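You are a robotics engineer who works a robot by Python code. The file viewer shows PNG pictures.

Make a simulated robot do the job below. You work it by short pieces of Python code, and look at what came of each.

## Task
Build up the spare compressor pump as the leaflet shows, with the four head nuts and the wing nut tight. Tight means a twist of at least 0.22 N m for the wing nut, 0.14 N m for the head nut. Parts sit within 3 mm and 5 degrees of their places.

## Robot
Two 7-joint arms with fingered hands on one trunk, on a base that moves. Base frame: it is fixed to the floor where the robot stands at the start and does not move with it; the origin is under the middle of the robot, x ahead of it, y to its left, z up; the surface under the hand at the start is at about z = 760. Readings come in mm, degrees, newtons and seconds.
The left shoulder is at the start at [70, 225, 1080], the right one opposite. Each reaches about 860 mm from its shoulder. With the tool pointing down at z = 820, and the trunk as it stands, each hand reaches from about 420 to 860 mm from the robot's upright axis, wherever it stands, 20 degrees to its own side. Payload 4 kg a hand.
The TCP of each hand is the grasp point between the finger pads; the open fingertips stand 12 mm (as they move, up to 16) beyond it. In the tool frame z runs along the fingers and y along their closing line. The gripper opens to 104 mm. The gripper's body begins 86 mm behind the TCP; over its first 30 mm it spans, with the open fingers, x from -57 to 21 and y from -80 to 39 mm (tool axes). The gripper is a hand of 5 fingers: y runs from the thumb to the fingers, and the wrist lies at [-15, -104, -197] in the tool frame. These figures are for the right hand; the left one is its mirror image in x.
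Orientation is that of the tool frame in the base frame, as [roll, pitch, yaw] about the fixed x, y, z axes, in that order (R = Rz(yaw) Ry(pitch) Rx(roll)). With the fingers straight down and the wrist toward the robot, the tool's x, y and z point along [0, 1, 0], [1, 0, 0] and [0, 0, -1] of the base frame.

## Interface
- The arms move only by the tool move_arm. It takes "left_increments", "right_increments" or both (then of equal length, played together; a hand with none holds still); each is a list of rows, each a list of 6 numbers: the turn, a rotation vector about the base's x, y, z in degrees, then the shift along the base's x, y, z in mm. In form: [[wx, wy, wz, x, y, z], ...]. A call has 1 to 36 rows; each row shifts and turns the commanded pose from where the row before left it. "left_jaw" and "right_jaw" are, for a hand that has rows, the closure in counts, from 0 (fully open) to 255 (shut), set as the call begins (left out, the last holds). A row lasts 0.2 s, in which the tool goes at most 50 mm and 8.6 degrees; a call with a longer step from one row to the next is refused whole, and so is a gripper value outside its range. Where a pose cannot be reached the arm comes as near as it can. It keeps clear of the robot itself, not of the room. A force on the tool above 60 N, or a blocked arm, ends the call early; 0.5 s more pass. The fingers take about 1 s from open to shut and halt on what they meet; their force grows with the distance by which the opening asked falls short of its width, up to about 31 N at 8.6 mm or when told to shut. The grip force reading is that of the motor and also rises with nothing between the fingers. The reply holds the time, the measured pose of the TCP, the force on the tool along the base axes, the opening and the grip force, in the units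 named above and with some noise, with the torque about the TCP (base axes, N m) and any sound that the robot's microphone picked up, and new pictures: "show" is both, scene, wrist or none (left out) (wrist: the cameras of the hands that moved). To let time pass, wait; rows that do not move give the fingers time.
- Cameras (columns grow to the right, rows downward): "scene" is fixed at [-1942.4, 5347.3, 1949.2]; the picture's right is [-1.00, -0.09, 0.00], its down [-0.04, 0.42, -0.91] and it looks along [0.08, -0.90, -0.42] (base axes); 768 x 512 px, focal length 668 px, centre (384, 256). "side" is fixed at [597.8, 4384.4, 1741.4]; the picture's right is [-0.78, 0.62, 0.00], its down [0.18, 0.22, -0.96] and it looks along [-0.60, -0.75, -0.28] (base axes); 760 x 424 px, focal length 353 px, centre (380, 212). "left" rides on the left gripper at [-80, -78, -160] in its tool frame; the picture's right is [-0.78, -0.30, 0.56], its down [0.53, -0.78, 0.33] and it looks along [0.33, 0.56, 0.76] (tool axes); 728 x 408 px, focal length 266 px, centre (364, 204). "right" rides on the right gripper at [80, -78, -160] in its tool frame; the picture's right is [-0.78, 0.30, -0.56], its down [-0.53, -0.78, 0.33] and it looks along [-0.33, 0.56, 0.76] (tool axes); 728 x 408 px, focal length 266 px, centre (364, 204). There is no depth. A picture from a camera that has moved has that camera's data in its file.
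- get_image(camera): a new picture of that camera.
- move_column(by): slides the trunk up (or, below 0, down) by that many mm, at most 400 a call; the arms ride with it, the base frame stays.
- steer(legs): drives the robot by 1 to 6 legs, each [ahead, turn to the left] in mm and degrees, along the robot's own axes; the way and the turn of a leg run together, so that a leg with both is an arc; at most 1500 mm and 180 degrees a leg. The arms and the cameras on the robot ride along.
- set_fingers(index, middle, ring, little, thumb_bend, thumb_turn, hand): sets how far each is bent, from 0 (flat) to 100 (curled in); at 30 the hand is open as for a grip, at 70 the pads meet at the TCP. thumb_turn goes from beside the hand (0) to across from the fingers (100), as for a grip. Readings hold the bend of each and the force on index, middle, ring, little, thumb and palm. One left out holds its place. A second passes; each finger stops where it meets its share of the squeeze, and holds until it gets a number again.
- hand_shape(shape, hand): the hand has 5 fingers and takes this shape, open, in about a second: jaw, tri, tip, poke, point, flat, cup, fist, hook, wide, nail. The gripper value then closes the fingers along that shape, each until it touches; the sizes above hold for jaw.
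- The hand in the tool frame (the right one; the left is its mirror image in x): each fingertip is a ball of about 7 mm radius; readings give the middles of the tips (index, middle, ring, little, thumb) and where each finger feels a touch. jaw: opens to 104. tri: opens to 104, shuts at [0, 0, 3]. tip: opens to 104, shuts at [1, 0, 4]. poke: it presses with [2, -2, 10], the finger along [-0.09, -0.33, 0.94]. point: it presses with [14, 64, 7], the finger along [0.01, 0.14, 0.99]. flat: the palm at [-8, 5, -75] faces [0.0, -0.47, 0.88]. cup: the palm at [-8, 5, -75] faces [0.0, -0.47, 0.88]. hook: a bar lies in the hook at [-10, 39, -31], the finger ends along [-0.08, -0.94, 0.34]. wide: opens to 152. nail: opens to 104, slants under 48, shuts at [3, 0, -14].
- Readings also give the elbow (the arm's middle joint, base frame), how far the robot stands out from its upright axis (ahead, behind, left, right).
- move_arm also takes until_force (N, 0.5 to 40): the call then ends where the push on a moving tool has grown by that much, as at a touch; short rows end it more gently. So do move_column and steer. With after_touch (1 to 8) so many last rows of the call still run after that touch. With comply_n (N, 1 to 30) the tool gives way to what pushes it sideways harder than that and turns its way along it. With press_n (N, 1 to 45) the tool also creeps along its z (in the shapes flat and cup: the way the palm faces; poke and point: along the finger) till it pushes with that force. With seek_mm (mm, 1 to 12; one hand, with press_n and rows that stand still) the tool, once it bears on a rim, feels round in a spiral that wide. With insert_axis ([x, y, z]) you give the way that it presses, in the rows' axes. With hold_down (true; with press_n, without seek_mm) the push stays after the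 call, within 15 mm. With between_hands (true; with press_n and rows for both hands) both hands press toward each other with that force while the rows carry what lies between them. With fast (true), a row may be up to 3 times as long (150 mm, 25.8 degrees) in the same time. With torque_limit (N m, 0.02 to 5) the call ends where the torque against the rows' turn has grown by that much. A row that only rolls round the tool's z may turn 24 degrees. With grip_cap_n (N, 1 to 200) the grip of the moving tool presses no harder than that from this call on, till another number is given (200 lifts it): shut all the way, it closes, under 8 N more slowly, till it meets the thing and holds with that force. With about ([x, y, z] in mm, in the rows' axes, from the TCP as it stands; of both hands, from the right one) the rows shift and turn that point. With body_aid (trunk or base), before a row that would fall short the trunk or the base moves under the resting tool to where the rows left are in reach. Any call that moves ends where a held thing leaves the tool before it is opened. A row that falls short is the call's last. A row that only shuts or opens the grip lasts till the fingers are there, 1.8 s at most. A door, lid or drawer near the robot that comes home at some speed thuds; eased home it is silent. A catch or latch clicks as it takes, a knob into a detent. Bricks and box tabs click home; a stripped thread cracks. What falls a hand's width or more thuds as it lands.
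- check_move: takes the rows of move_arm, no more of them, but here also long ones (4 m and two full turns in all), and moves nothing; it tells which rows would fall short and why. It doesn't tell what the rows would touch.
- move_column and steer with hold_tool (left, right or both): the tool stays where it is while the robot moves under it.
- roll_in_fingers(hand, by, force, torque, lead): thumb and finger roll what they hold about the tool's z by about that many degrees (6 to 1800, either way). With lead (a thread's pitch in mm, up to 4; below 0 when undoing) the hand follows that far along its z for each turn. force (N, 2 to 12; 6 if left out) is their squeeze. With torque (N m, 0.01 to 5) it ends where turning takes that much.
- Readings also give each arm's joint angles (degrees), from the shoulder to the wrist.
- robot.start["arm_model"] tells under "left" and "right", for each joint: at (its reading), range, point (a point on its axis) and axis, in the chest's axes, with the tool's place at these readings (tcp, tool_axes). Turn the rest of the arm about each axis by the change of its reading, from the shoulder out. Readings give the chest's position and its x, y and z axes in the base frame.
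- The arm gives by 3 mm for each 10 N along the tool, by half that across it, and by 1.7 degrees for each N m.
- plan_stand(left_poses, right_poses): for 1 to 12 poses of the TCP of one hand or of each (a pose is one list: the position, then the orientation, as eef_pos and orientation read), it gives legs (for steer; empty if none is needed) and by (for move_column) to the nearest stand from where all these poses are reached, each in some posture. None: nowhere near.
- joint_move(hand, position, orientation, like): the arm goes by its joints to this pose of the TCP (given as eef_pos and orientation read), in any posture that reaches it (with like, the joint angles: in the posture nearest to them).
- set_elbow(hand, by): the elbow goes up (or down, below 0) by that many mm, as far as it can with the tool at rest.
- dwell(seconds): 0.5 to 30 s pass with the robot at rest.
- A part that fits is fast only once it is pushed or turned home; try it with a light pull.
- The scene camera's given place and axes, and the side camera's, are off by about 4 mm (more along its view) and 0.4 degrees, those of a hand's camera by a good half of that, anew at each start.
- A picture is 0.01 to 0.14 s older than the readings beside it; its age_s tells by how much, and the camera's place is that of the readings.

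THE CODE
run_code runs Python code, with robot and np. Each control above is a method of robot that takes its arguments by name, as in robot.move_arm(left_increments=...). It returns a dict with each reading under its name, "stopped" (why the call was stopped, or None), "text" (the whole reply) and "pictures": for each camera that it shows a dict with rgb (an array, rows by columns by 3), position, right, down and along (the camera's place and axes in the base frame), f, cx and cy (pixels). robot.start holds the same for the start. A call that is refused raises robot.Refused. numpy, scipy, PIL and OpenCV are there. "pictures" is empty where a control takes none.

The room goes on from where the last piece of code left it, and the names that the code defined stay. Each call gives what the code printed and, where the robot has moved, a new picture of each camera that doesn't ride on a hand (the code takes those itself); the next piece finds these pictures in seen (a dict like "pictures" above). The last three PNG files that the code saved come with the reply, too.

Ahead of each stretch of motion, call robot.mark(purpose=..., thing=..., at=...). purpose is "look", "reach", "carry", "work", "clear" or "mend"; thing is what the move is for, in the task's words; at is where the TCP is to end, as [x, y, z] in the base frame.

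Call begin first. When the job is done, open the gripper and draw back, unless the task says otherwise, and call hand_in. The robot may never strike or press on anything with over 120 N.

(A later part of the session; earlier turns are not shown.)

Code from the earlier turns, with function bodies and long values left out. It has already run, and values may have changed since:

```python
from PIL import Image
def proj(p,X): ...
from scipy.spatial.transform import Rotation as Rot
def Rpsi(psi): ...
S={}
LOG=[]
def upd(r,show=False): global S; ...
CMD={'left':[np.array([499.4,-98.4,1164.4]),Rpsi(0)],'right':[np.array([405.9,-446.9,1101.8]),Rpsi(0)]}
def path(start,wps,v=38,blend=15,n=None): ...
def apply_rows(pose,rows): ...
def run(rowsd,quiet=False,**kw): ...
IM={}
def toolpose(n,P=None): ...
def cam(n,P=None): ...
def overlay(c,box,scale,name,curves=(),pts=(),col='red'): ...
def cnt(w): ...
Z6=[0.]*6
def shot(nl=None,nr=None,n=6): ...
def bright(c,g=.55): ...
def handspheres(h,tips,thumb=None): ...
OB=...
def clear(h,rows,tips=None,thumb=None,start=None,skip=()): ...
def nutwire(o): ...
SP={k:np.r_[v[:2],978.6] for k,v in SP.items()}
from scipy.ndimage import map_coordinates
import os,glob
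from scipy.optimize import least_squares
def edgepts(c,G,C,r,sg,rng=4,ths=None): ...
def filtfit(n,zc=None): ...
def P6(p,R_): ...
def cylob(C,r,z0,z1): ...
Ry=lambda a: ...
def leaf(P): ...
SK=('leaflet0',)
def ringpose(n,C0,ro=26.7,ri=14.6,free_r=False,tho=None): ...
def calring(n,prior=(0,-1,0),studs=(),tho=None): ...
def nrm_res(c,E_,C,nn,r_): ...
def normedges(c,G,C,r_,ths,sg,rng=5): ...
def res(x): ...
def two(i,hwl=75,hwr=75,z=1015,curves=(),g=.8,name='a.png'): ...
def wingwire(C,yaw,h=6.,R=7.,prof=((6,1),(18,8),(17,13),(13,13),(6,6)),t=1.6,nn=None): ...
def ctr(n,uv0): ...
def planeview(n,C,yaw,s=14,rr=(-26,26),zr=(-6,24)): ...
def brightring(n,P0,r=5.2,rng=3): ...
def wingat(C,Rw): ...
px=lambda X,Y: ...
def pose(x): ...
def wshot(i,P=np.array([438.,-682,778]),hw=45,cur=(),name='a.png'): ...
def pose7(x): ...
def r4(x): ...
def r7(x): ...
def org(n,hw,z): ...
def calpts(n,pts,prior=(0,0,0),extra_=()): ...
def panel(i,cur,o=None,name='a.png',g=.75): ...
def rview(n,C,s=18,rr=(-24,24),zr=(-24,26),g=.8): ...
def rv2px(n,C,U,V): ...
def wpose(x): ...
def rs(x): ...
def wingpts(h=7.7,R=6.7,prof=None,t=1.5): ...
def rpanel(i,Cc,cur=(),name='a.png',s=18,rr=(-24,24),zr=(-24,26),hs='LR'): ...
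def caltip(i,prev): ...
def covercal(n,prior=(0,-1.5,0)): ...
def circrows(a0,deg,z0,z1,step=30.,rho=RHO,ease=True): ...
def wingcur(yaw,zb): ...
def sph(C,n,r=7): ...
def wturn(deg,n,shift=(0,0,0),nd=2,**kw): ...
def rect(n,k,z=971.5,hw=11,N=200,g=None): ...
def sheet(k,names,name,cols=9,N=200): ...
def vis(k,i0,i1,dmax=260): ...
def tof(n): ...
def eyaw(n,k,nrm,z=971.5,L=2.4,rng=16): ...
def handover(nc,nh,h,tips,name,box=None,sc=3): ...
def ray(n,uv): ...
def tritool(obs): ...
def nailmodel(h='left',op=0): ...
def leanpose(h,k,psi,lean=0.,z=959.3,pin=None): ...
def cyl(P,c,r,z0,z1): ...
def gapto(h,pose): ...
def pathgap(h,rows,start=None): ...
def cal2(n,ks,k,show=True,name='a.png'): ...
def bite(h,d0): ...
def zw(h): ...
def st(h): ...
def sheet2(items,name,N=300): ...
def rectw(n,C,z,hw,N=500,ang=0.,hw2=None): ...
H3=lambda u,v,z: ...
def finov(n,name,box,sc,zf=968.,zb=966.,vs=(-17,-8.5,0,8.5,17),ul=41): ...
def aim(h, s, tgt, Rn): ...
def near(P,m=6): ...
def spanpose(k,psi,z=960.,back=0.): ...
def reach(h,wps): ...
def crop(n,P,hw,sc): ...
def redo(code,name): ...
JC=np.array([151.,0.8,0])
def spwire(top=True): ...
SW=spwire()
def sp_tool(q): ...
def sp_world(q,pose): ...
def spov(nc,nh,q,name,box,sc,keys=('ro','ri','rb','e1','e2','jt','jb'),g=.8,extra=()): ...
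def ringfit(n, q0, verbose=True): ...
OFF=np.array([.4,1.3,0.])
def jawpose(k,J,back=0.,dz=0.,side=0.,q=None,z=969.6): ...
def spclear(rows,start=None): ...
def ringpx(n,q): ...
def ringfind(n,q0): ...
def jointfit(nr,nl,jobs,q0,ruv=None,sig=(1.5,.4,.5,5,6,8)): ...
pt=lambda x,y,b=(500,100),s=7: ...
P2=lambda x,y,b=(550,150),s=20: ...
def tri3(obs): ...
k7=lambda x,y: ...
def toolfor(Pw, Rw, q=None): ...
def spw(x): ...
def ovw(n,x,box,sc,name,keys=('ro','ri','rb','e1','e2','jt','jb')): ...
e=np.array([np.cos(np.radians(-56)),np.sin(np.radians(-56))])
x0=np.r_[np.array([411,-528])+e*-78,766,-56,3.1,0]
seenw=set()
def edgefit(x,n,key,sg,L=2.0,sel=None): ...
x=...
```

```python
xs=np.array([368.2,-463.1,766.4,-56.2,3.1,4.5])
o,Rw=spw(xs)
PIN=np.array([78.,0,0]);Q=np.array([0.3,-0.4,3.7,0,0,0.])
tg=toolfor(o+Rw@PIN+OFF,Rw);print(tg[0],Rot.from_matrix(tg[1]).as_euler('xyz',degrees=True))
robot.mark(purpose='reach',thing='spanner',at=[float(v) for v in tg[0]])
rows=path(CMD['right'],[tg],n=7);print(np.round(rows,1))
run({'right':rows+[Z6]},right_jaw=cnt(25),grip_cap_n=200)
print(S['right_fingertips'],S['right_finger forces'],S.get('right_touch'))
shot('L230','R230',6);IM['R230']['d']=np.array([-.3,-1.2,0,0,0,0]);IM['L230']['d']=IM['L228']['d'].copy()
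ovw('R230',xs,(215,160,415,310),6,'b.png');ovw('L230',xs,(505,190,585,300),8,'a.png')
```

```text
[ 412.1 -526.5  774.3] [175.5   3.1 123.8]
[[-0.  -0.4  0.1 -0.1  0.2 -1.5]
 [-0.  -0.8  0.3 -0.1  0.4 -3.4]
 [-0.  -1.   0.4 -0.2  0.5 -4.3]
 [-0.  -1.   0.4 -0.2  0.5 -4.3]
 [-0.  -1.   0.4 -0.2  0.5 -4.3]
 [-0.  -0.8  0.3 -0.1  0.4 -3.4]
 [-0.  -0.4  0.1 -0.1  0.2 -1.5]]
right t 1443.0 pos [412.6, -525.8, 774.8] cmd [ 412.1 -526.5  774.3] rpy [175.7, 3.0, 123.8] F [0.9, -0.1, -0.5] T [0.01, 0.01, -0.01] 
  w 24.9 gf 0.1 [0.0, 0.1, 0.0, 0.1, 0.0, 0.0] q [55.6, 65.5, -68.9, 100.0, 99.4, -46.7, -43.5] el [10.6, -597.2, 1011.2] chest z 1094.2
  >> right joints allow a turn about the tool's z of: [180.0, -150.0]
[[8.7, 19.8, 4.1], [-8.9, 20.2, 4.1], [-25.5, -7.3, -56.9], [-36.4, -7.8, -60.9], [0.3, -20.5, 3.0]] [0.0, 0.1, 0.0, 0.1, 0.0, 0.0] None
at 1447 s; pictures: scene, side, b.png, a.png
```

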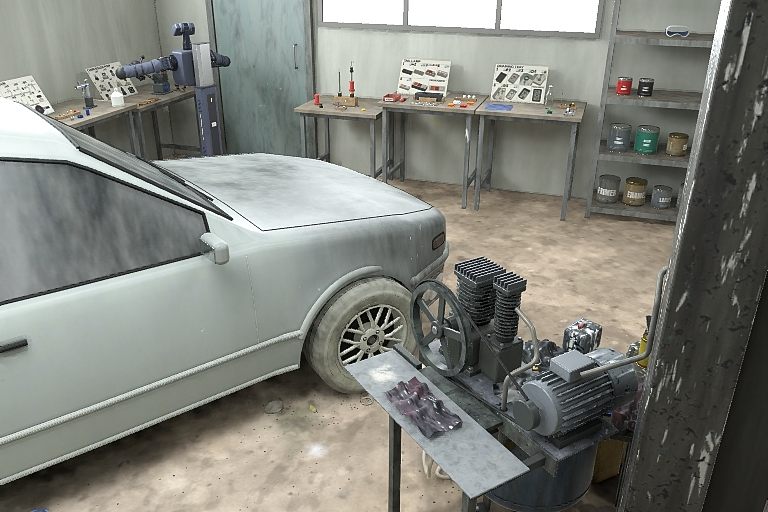

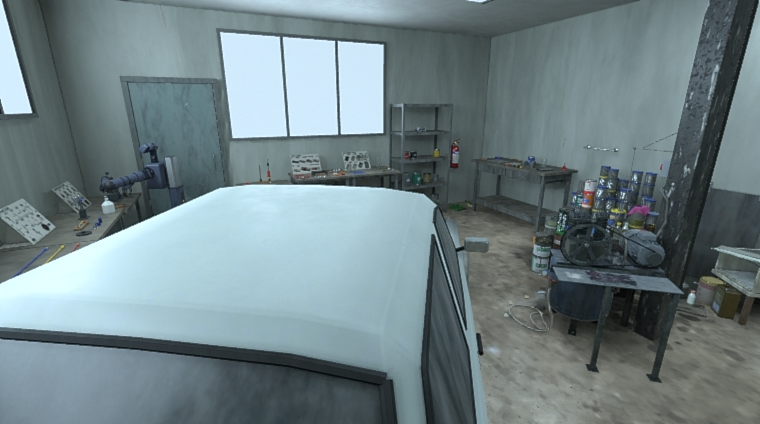

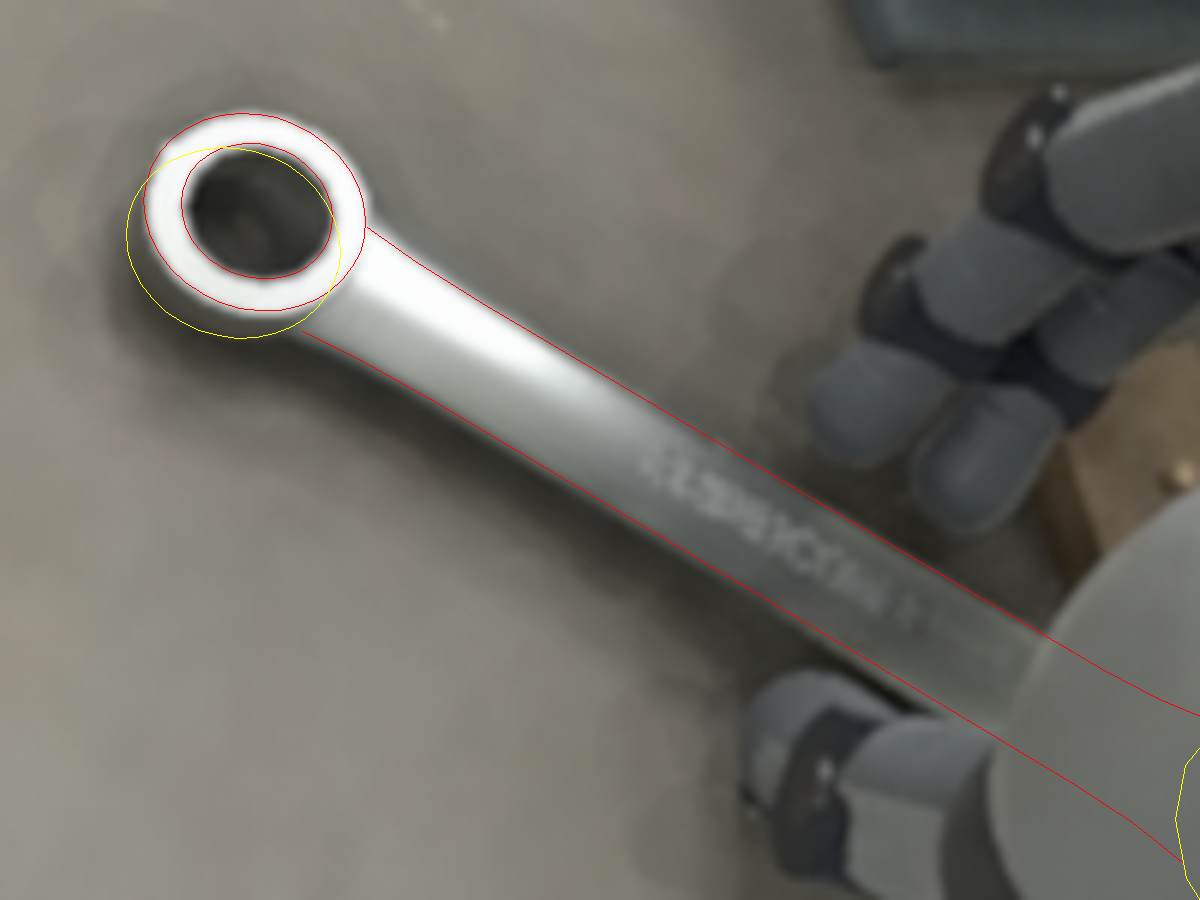

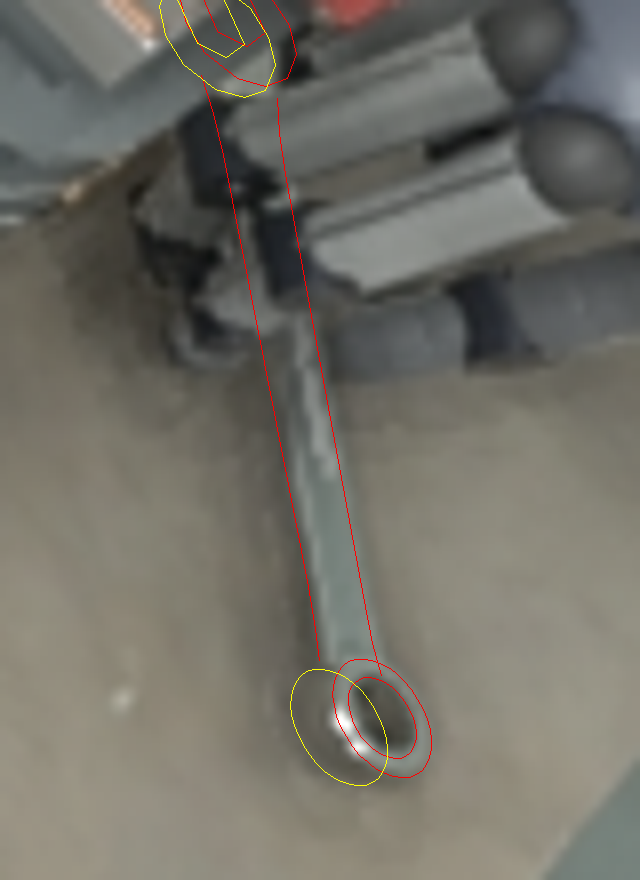

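```python
run({'right':[[0,0,0,-.2,-.2,-.7]]+[Z6]*5},right_jaw=255,grip_cap_n=7)
def hs(h='right'): print(S['time'],'w',S[h+'_grip_width'],'ff',S[h+'_finger forces'],'tips',[S[h+'_fingertips'][i] for i in (0,1,4)],'touch',[S[h+'_touch'][i] for i in (0,1,4)] if S.get(h+'_touch') else None,'F',S.get(h+'_mean force') or S[h+'_contact_force'],'T',S[h+'_torque'],S.get('sound') or '')
hs()
upd(robot.dwell(seconds=0.5));hs()
shot('L231','R231',4);IM['R231']['d']=np.array([-.3,-1.2,0,0,0,0]);IM['L231']['d']=IM['L228']['d'].copy()
ovw('R231',xs,(215,160,415,310),6,'b.png');ovw('L231',xs,(505,190,585,300),8,'a.png')
```

```text
right t 1451.5 pos [411.7, -525.9, 774.1] cmd [ 411.9 -526.7  773.6] rpy [175.7, 3.0, 123.8] F [-0.1, -0.3, 0.6] T [0.01, 0.01, 0.0] 
  w 9.7 gf 6.7 [3.4, 2.9, 0.0, 0.1, 6.4, 0.0] q [55.5, 65.6, -69.0, 100.2, 99.3, -46.5, -43.5] el [7.3, -592.3, 1012.0] chest z 1094.2
  >> left_mean force: [-0.05, -0.1, 0.08] | right_mean force: [-0.04, -0.13, -0.16] | right_touch: [[8.5, 6.5, 4.5], [-7.7, 5.2, 4.4], -, -, [0.1, -6.6, 3.2]] | right joints allow a turn about the tool's z of: [180.0, -150.0]
1451.5 w 9.7 ff [3.4, 2.9, 0.0, 0.1, 6.4, 0.0] tips [[8.7, 12.4, 4.0], [-8.1, 12.8, 4.5], [1.2, -13.5, 3.4]] touch [[8.5, 6.5, 4.5], [-7.7, 5.2, 4.4], [0.1, -6.6, 3.2]] F [-0.04, -0.13, -0.16] T [0.01, 0.01, 0.0] 
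1452.3 w 10.9 ff [3.4, 3.2, 0.0, 0.0, 6.6, 0.0] tips [[8.7, 12.4, 4.0], [-9.5, 10.5, 2.9], [1.2, -13.5, 3.4]] touch [[9.3, 7.0, 3.3], [-9.0, 5.8, 3.3], [0.0, -7.1, 2.9]] F [-0.42, 0.49, 0.27] T [-0.01, 0.0, 0.0]
at 1455 s; pictures: scene, side, b.png, a.png
```

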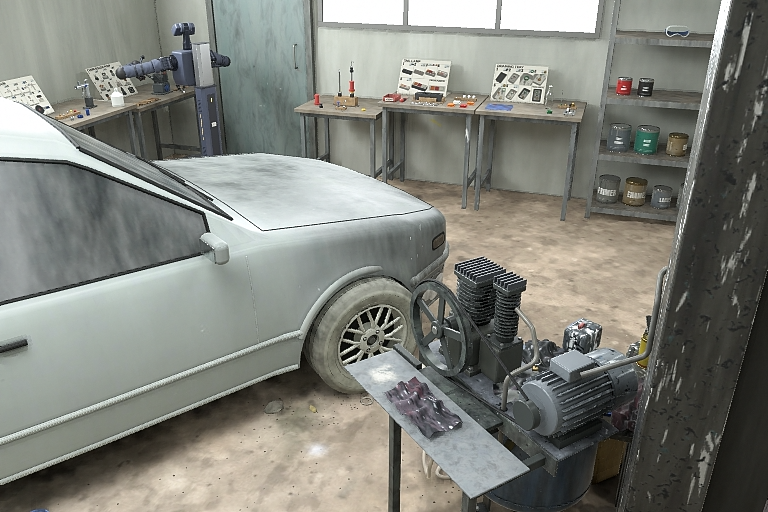

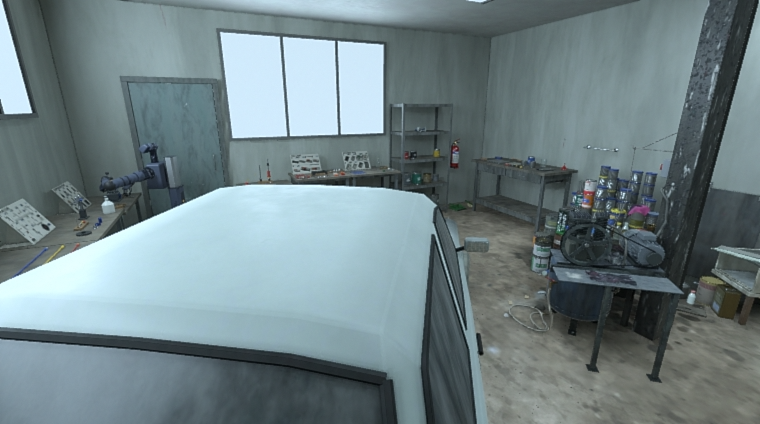

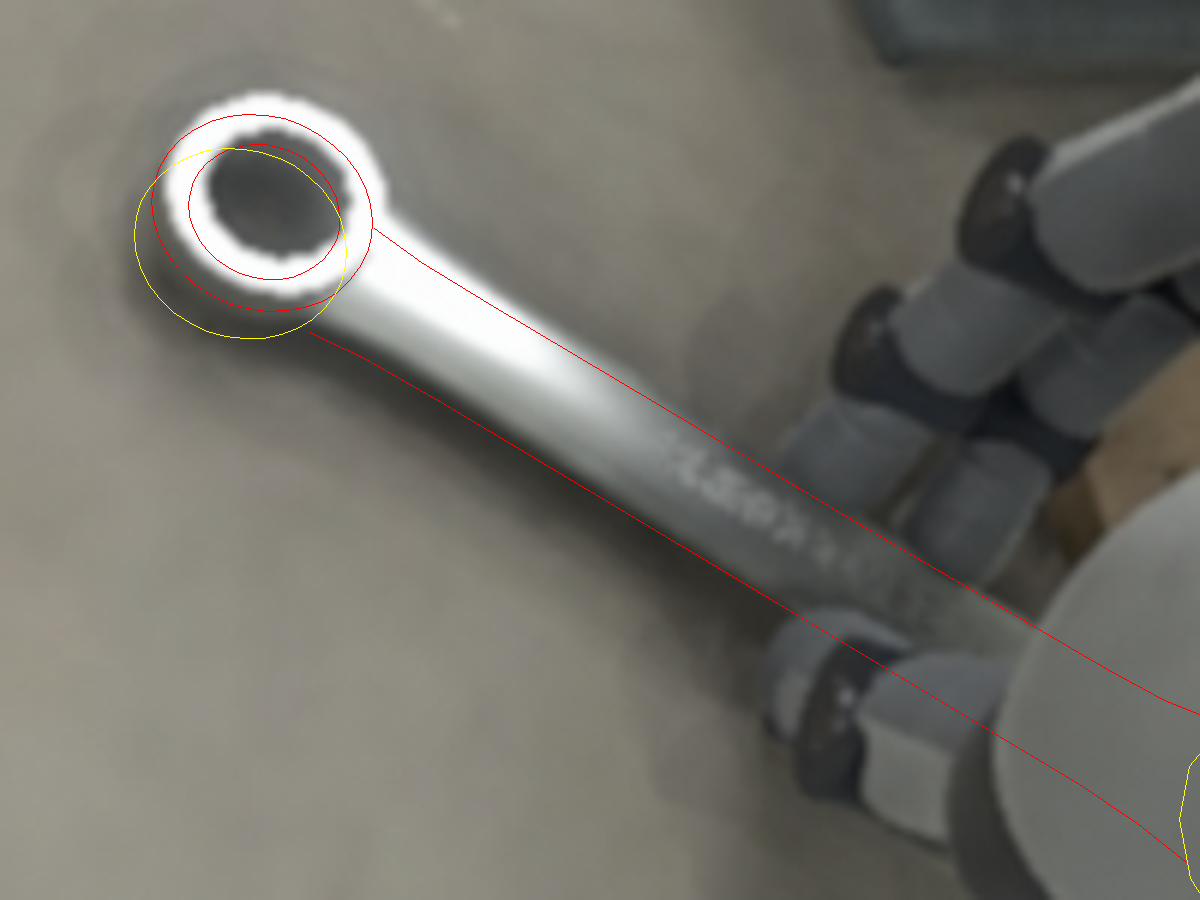

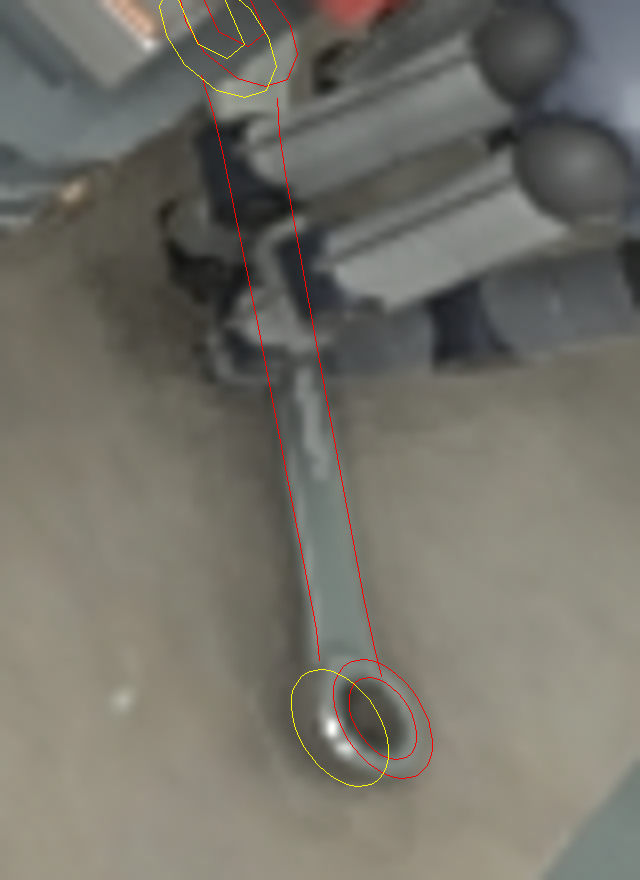

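```python
run({'right':[Z6]*2},quiet=True,right_jaw=255,grip_cap_n=12);hs()
robot.mark(purpose='carry',thing='spanner',at=[412.,-526.,800.])
run({'right':[[0,0,0,0,0,z] for z in (2,4,6,6,5,3)]},quiet=True);hs()
shot('L232','R232',4);IM['R232']['d']=np.array([-.3,-1.2,0,0,0,0]);IM['L232']['d']=IM['L228']['d'].copy()
spov('R232','R232',Q,'b.png',(215,160,415,310),6);spov('L232','R232',Q,'a.png',(515,180,615,300),8)
```

```text
>> left_mean force: [0.35, 0.1, 0.33] | right_mean force: [-0.05, -0.29, -0.04] | right_touch: [[9.3, 6.4, 3.2], [-8.7, 5.7, 3.8], -, -, [-0.6, -7.8, 3.0]] | right joints allow a turn about the tool's z of: [180.0, -150.0]
1458.0 w 8.4 ff [6.1, 5.1, 0.1, 0.1, 11.2, 0.0] tips [[8.3, 11.4, 4.2], [-9.2, 11.1, 4.0], [0.0, -12.9, 2.0]] touch [[9.3, 6.4, 3.2], [-8.7, 5.7, 3.8], [-0.6, -7.8, 3.0]] F [-0.05, -0.29, -0.04] T [0.03, 0.0, -0.01] 
  >> right_touch: [[7.8, 6.6, 4.3], [-8.4, 5.7, 3.9], -, -, [-0.6, -7.6, 2.9]] | right joints allow a turn about the tool's z of: [180.0, -150.0]
1459.9 w 8.6 ff [5.9, 5.3, 0.0, 0.1, 11.3, 0.0] tips [[8.3, 11.4, 4.2], [-9.2, 11.1, 4.0], [0.0, -12.9, 2.0]] touch [[7.8, 6.6, 4.3], [-8.4, 5.7, 3.9], [-0.6, -7.6, 2.9]] F [0.3, -0.5, -1.2] T [0.03, 0.03, 0.01]
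at 1463 s; pictures: scene, side, b.png, a.png
```

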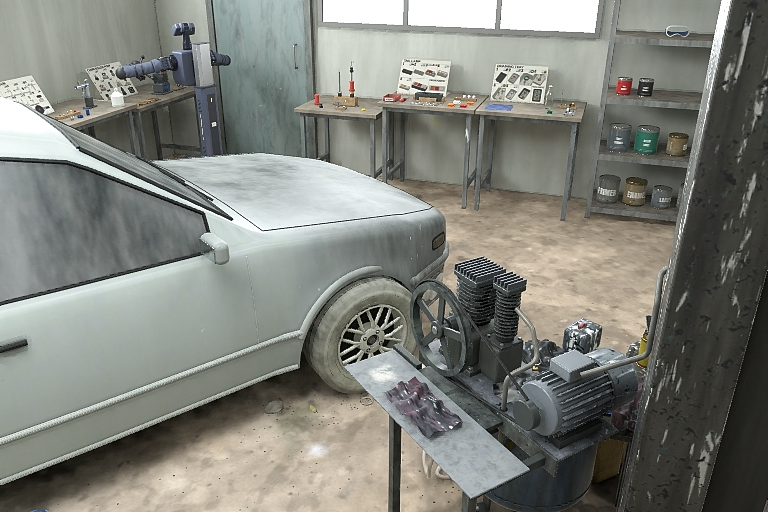

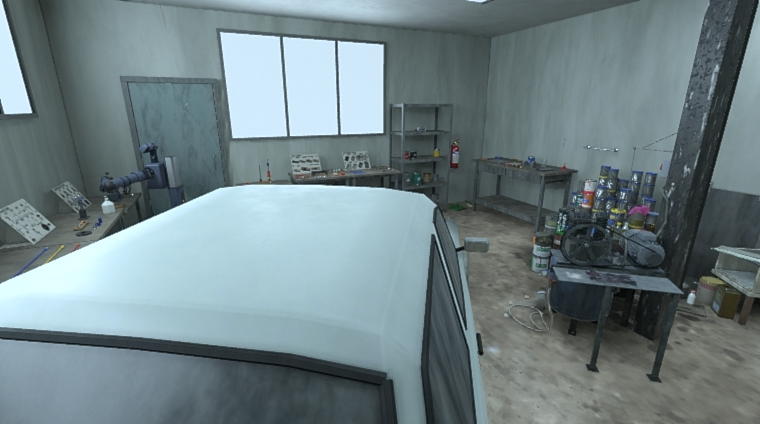

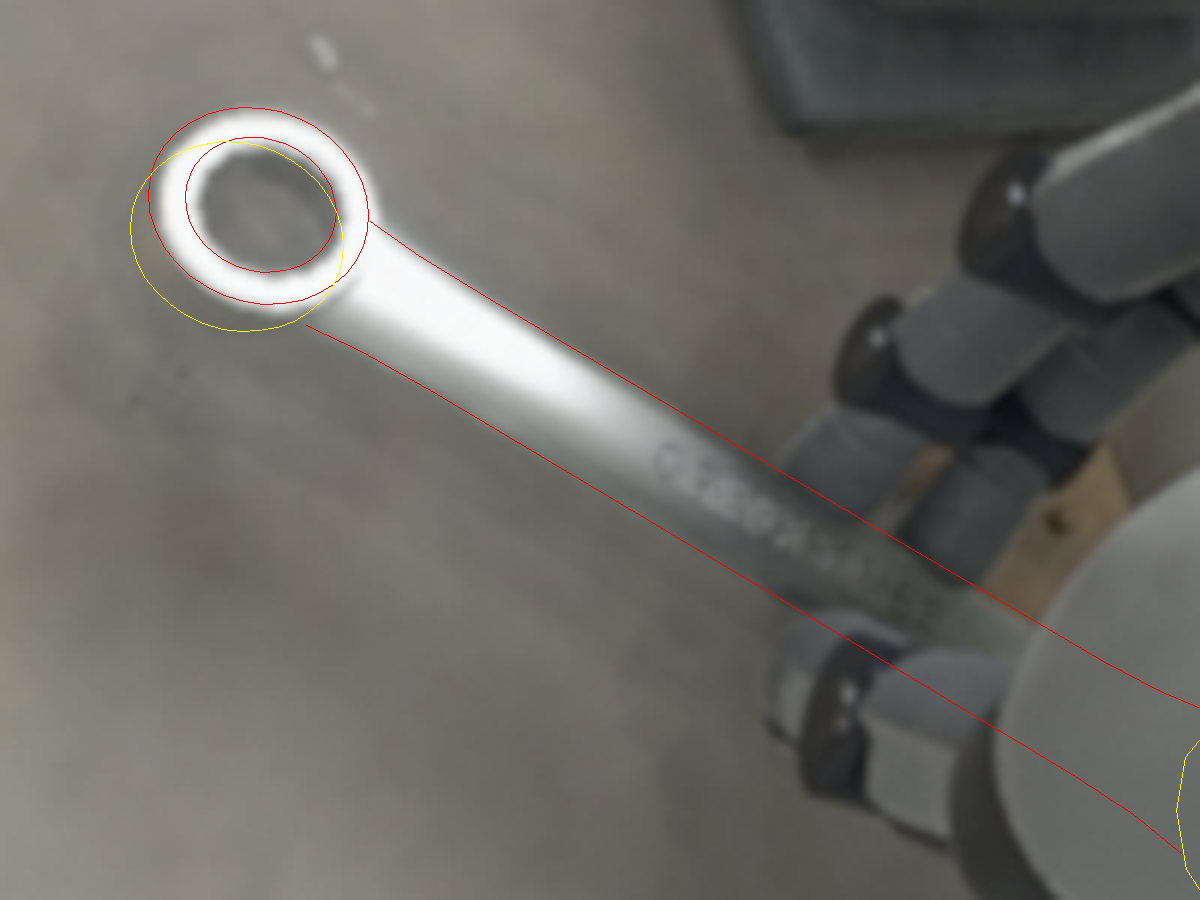

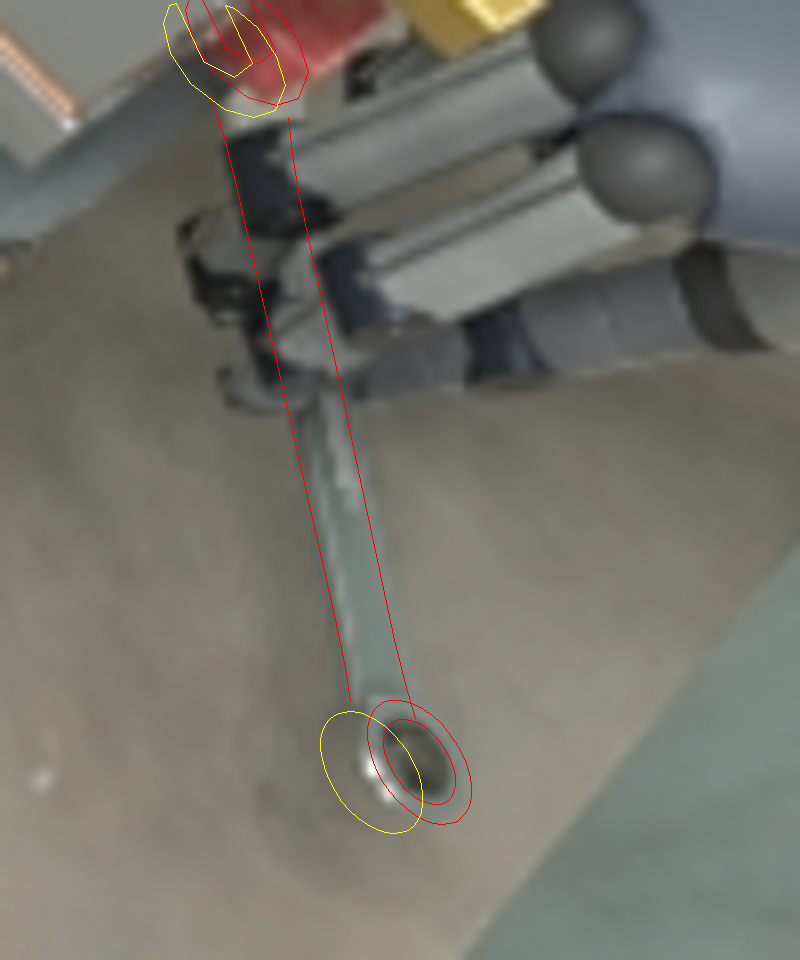

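```python
q=ringfit('R232',Q)
print(OB.keys(),SK)
for k,J in (('NL',-18),('NL',-45),('NR',5),('NR',-10),('FL',-81),('FL',-115),('FR',-146),('FR',-170)):
    P=jawpose(k,J);print(k,J,np.round(P[0]),round(Rot.from_matrix(P[1]).as_euler('xyz',degrees=True)[2]-90),reach('right',[[np.array([400,-450,1000.]),Rpsi(30)],P]))
```

```text
R232 q [-1.  -0.4  3.8 -0.4 -1.6  0.7] 65 rms 0.30
dict_keys(['studs', 'crank', 'table', 'cyl', 'head', 'filter', 'rack', 'leaflet', 'cstud', 'disc', 'cover', 'leaflet0']) ('leaflet0',)
NL -18 [ 460. -329.  973.] 56 every row is in reach
NL -45 [ 485. -306.  973.] 29 every row is in reach
NR 5 [ 434. -420.  973.] 79 every row is in reach
NR -10 [ 440. -402.  973.] 64 every row is in reach
FL -81 [ 594. -313.  973.] -7 every row is in reach
FL -115 [ 633. -330.  973.] -41 every row is in reach
FR -146 [ 639. -426.  973.] -72 every row is in reach
FR -170 [ 642. -456.  973.] -96 every row is in reach
at 1467 s; pictures: scene, side
```

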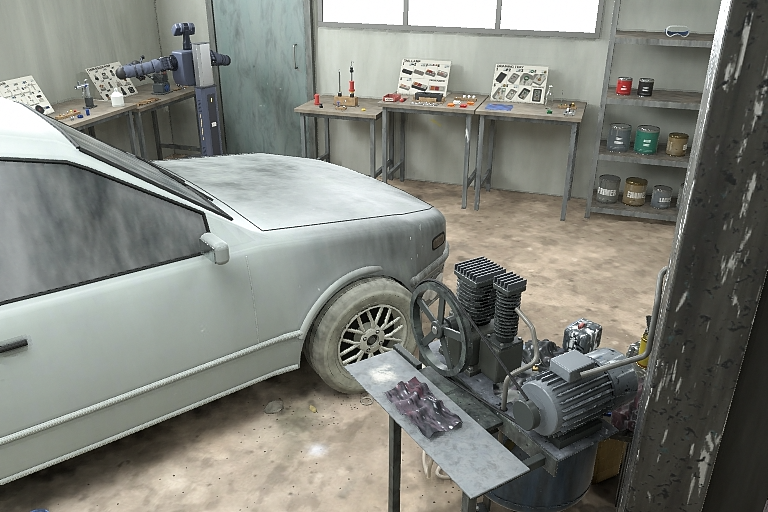

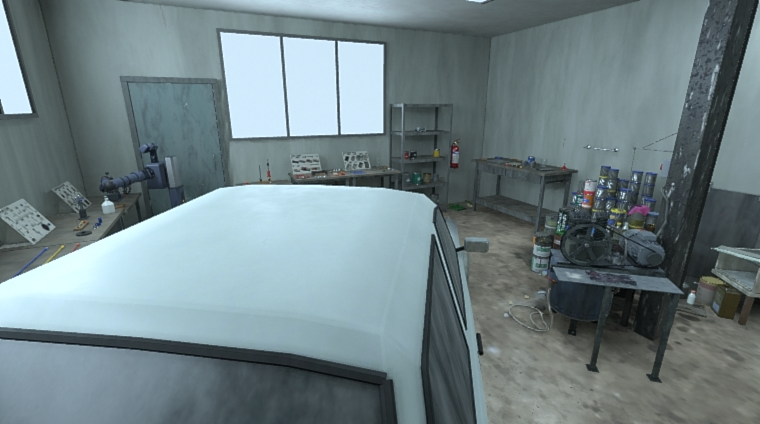

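```python
Q=q.copy()
def handgap(rows,start=None,lpose=None):
    lp=lpose or CMD['left'];A=handspheres('left',S['left_fingertips'],None);PA=A[:,:3]@lp[1].T+lp[0]
    B=handspheres('right',S['right_fingertips'],None);pose=start or CMD['right'];best=(1e9,)
    for i,r_ in enumerate(rows):
        pose=apply_rows(pose,[np.array(r_)]);PB=B[:,:3]@pose[1].T+pose[0]
        D=np.linalg.norm(PA[:,None]-PB[None],axis=2)-A[:,3,None]-B[None,:,3];j=np.unravel_index(D.argmin(),D.shape)
        if D[j]<best[0]: best=(round(float(D[j])),i,np.round(A[j[0],:3]).tolist(),np.round(B[j[1],:3]).tolist())
    print('hands',best)
pre=jawpose('NL',-18,back=28)
wps=[[np.array([385,-490,880.]),Rpsi(38)],[np.array([385,-380,975.]),Rpsi(52)],pre]
rows=path(CMD['right'],wps,v=30,blend=40);print(len(rows));clear('right',rows,skip=SK);spclear(rows);handgap(rows)
print(robot.check_move(right_increments=rows)['text'][:300])
r2=path(pre,[jawpose('NL',-18),jawpose('NL',-30),jawpose('NL',-45),jawpose('NL',-45,back=25)],v=10,blend=1);clear('right',r2,start=pre,skip=SK);handgap(r2,pre);print(cam('L232')['position'])
```

```text
13
right {'studs': (59, 6, [-38, 22, -80]), 'crank': (38, 1, [8, 45, -36]), 'table': (28, 0, [0, -13, 2]), 'cyl': (44, 4, [-9, 45, -36]), 'head': (53, 5, [-38, 22, -80]), 'filter': (65, 10, [-38, 22, -80]), 'cover': (61, 10, [-38, 22, -80])}
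spanner {'studs': (15, 12), 'table': (27, 0), 'cyl': (31, 8), 'head': (6, 12), 'filter': (33, 11), 'disc': (32, 12), 'cover': (37, 12)}
hands (114, 12, [-0.0, -59.0, 2.0], [-9.0, 45.0, -36.0])
every row is in reach
right fingertips at the last pose, as now bent (base frame): [[431.0, -305.0, 970.0], [446.0, -315.0, 969.0], [453.0, -336.0, 1039.0], [463.0, -344.0, 1044.0], [424.0, -329.0, 971.0]]
right {'studs': (54, 15, [-9, 11, 4]), 'cyl': (47, 12, [-9, 11, 4]), 'head': (43, 16, [-9, 11, 4]), 'filter': (48, 16, [-38, 22, -80]), 'cstud': (65, 18, [-38, 22, -80]), 'disc': (68, 18, [-38, 22, -80]), 'cover': (44, 17, [-38, 22, -80])}
hands (78, 22, [-3.0, -42.0, -42.0], [8.0, 45.0, -36.0])
[ 560.3 -158.  1094.6]
at 1469 s; pictures: scene, side
```

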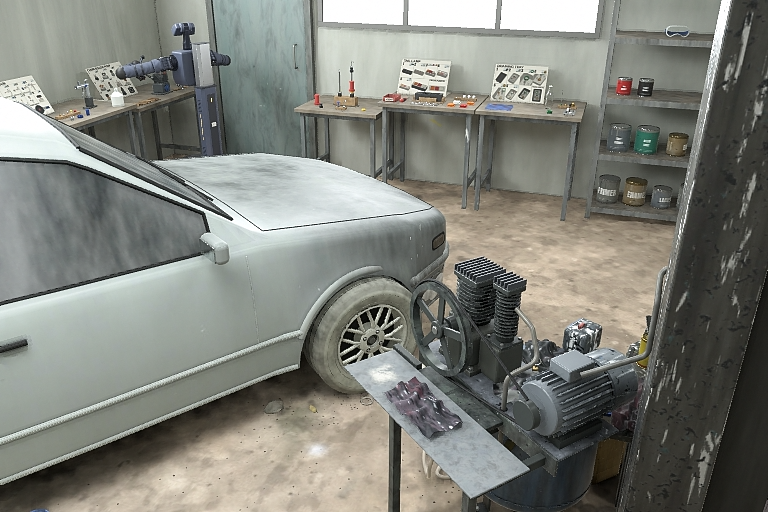

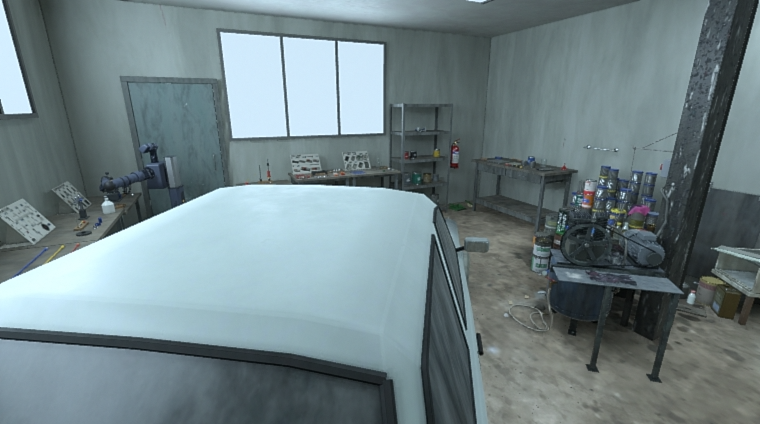

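```python
pre=jawpose('NL',-18,back=27,dz=1)
wps=[[np.array([385,-490,880.]),Rpsi(38)],[np.array([385,-380,977.]),Rpsi(52)],pre]
rows=path(CMD['right'],wps,v=26,blend=40)
robot.mark(purpose='carry',thing='spanner',at=[float(v) for v in pre[0]])
run({'right':rows+[Z6]});hs()
def sh(i,n=6):
    shot('L%d'%i,'R%d'%i,n);IM['R%d'%i]['d']=np.array([-.3,-1.2,0,0,0,0]);IM['L%d'%i]['d']=DL.copy()
DL=IM['L228']['d'].copy()
sh(233)
q=ringfit('R233',Q)
def lov(n,nr,q,k,name,hw=45,sc=10,y=None,z=972.2):
    o,Rw=sp_world(q,toolpose(nr));u,v=proj(cam(n),(o+Rw@JC+SP[k]-[0,0,8])/2).astype(int)
    ex=[(w_,'lime') for w_ in nutwire(np.r_[SP[k][:2],z,0,0,y])[:8]] if y is not None else []
    spov(n,nr,q,name,(u-hw,v-hw,u+hw,v+hw),sc,extra=ex);overlay(bright(cam(n),.8),(u-hw,v-hw,u+hw,v+hw),sc,'t_.png')
    A=Image.open(name);B=Image.open('t_.png');W_=Image.new('RGB',(A.width*2,A.height));W_.paste(A,(0,0));W_.paste(B,(A.width,0));os.remove('t_.png');W_.save(name)
lov('L233','R233',q,'NL','a.png',hw=40,sc=10,y=12)
Image.fromarray(cam('R233')['rgb']).resize((1456,816),Image.LANCZOS).save('b.png')
Image.fromarray(cam('L233')['rgb']).resize((1456,816),Image.LANCZOS).save('c.png')
```

```text
right t 1472.6 pos [435.1, -318.5, 974.4] cmd [ 433.8 -319.9  974.4] rpy [-179.3, -1.6, 146.7] F [0.0, 0.2, -0.1] T [0.01, 0.03, 0.01] 
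  w 7.5 gf 12.1 [6.6, 5.2, 0.0, 0.0, 12.0, 0.0] q [80.8, 42.5, -64.6, 112.9, 103.0, -75.8, -16.5] el [156.5, -583.7, 1064.3] chest z 1096.0
  >> right_touch: [[8.5, 6.5, 3.5], [-8.7, 5.7, 4.4], -, -, [0.2, -7.1, 2.9]] | right joints allow a turn about the tool's z of: [210.0, -160.0]
1472.6 w 7.5 ff [6.6, 5.2, 0.0, 0.0, 12.0, 0.0] tips [[8.3, 11.4, 4.2], [-9.2, 11.1, 4.0], [-0.1, -12.7, 2.5]] touch [[8.5, 6.5, 3.5], [-8.7, 5.7, 4.4], [0.2, -7.1, 2.9]] F [0.0, 0.2, -0.1] T [0.01, 0.03, 0.01] 
R233 q [-0.4 -0.3  3.9 -1.7 -1.2  0.8] 65 rms 0.26
at 1477 s; pictures: scene, side, a.png, b.png, c.png
```

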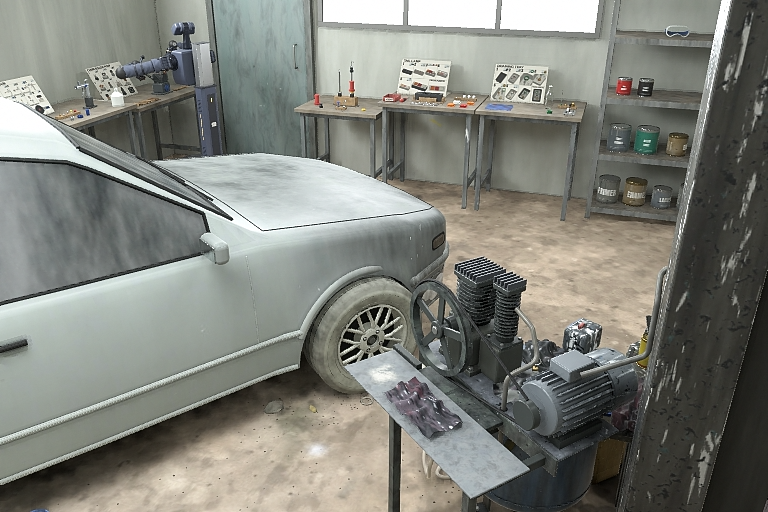

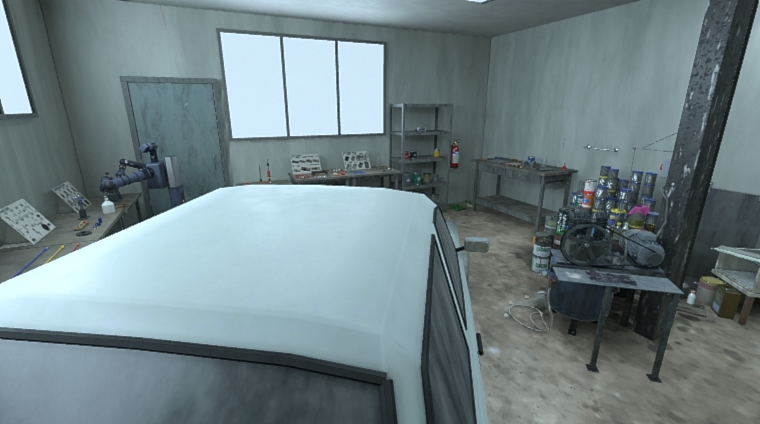

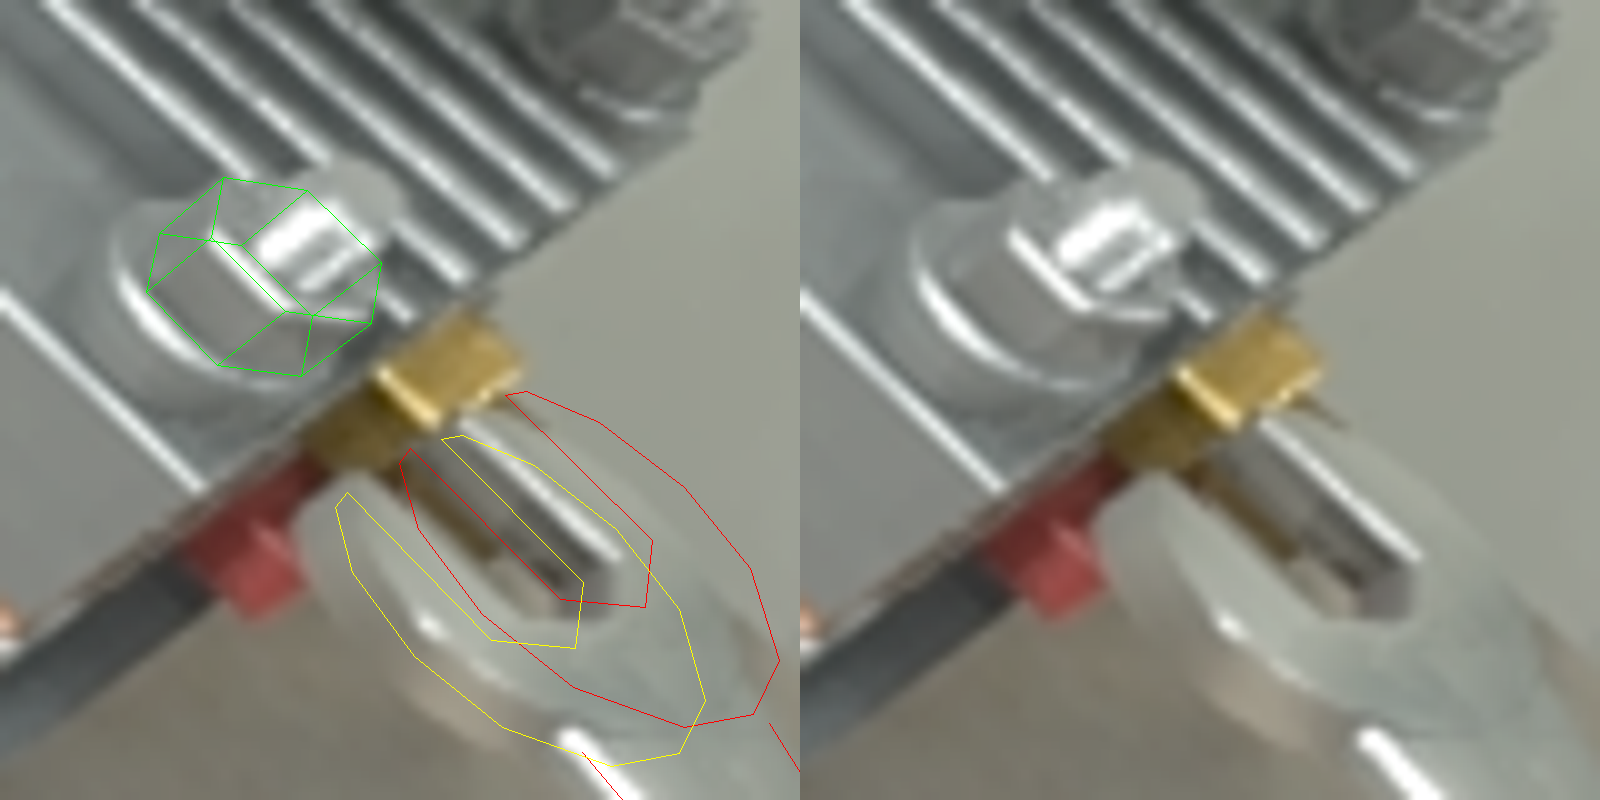

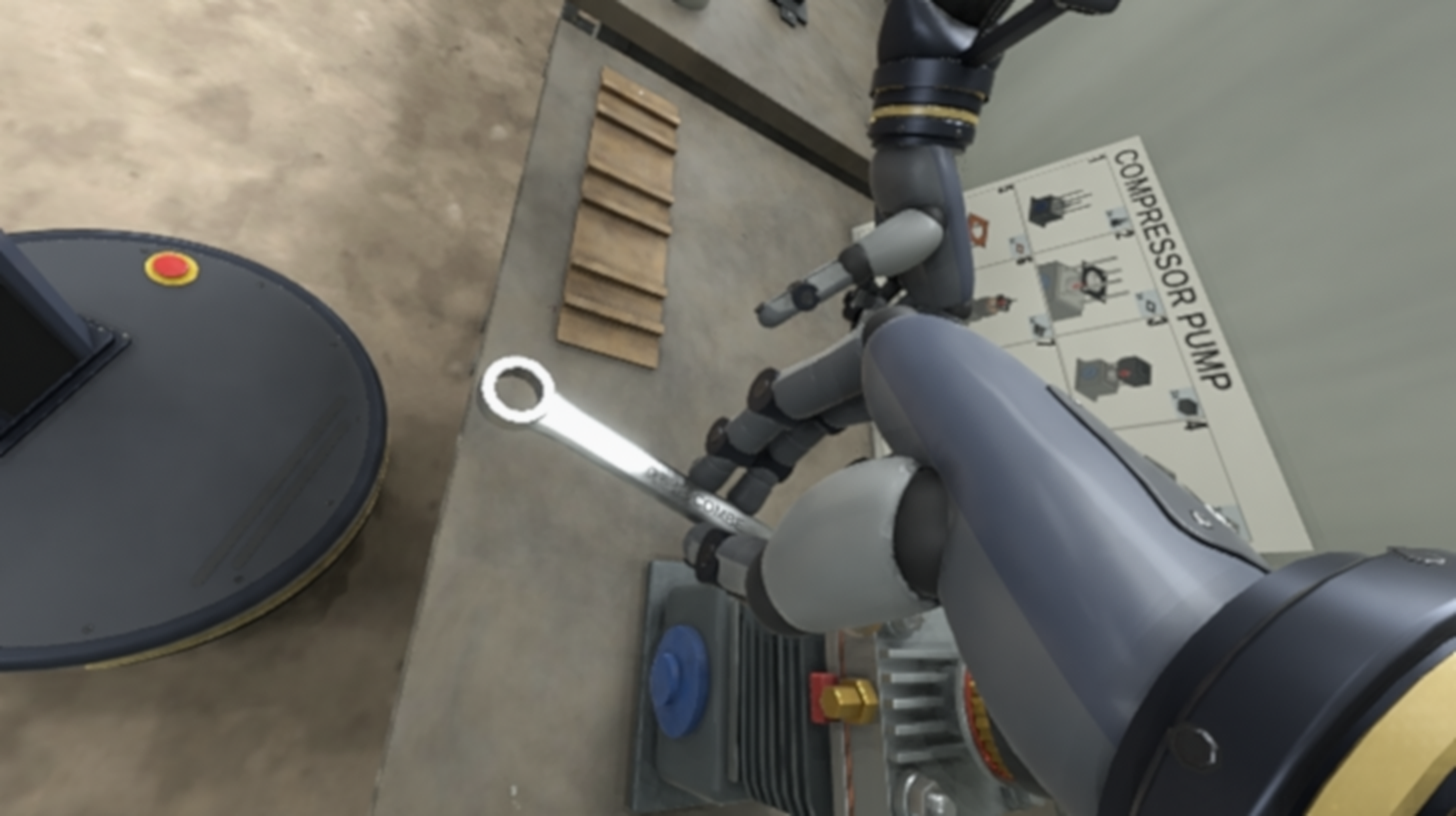

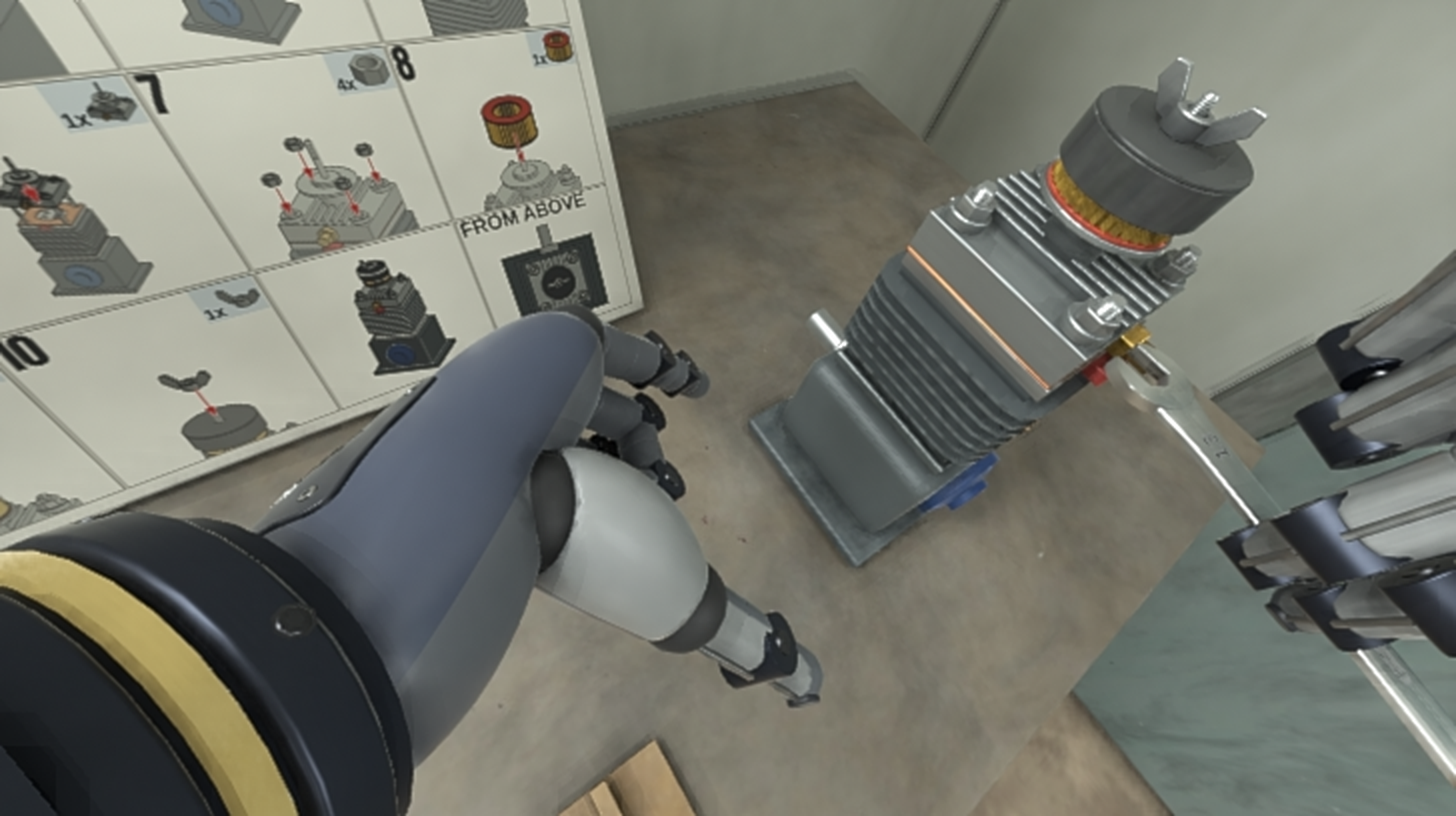

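```python
print(np.round(SW['jt'],1))
o,Rw=sp_world(q,toolpose('R233'));u,v=proj(cam('L233'),(o+Rw@JC+SP['NL']-[0,0,8])/2).astype(int);print(u,v,o+Rw@JC,toolpose('R233')[0])
print(np.round((proj(cam('L233'),SW['jt']@Rw.T+o)-[u-40,v-40])*10))
spov('L233','R233',q,'a.png',(600,220,728,408),6)
```

```text
[[158.8  10.    2.8]
 [145.5   6.2   2.8]
 [144.   -1.2   2.8]
 [149.1  -6.7   2.8]
 [162.5  -2.9   2.8]
 [162.6  -5.2   2.8]
 [159.4 -10.3   2.8]
 [153.1 -13.8   2.8]
 [145.9 -14.2   2.8]
 [138.5 -10.1   2.8]
 [134.9  -3.8   2.8]
 [134.7   3.4   2.8]
 [138.8  10.8   2.8]
 [145.1  14.3   2.8]
 [152.2  14.7   2.8]
 [157.7  12.1   2.8]
 [158.8  10.    2.8]]
563 171 [ 495.7 -360.7  969.7] [ 434.6 -320.   973.9]
[[411. 449.]
 [561. 599.]
 [646. 607.]
 [653. 540.]
 [505. 396.]
 [526. 392.]
 [600. 422.]
 [685. 488.]
 [751. 568.]
 [779. 661.]
 [753. 714.]
 [685. 728.]
 [573. 687.]
 [483. 615.]
 [418. 529.]
 [399. 464.]
 [411. 449.]]
at 1477 s; pictures: a.png
```

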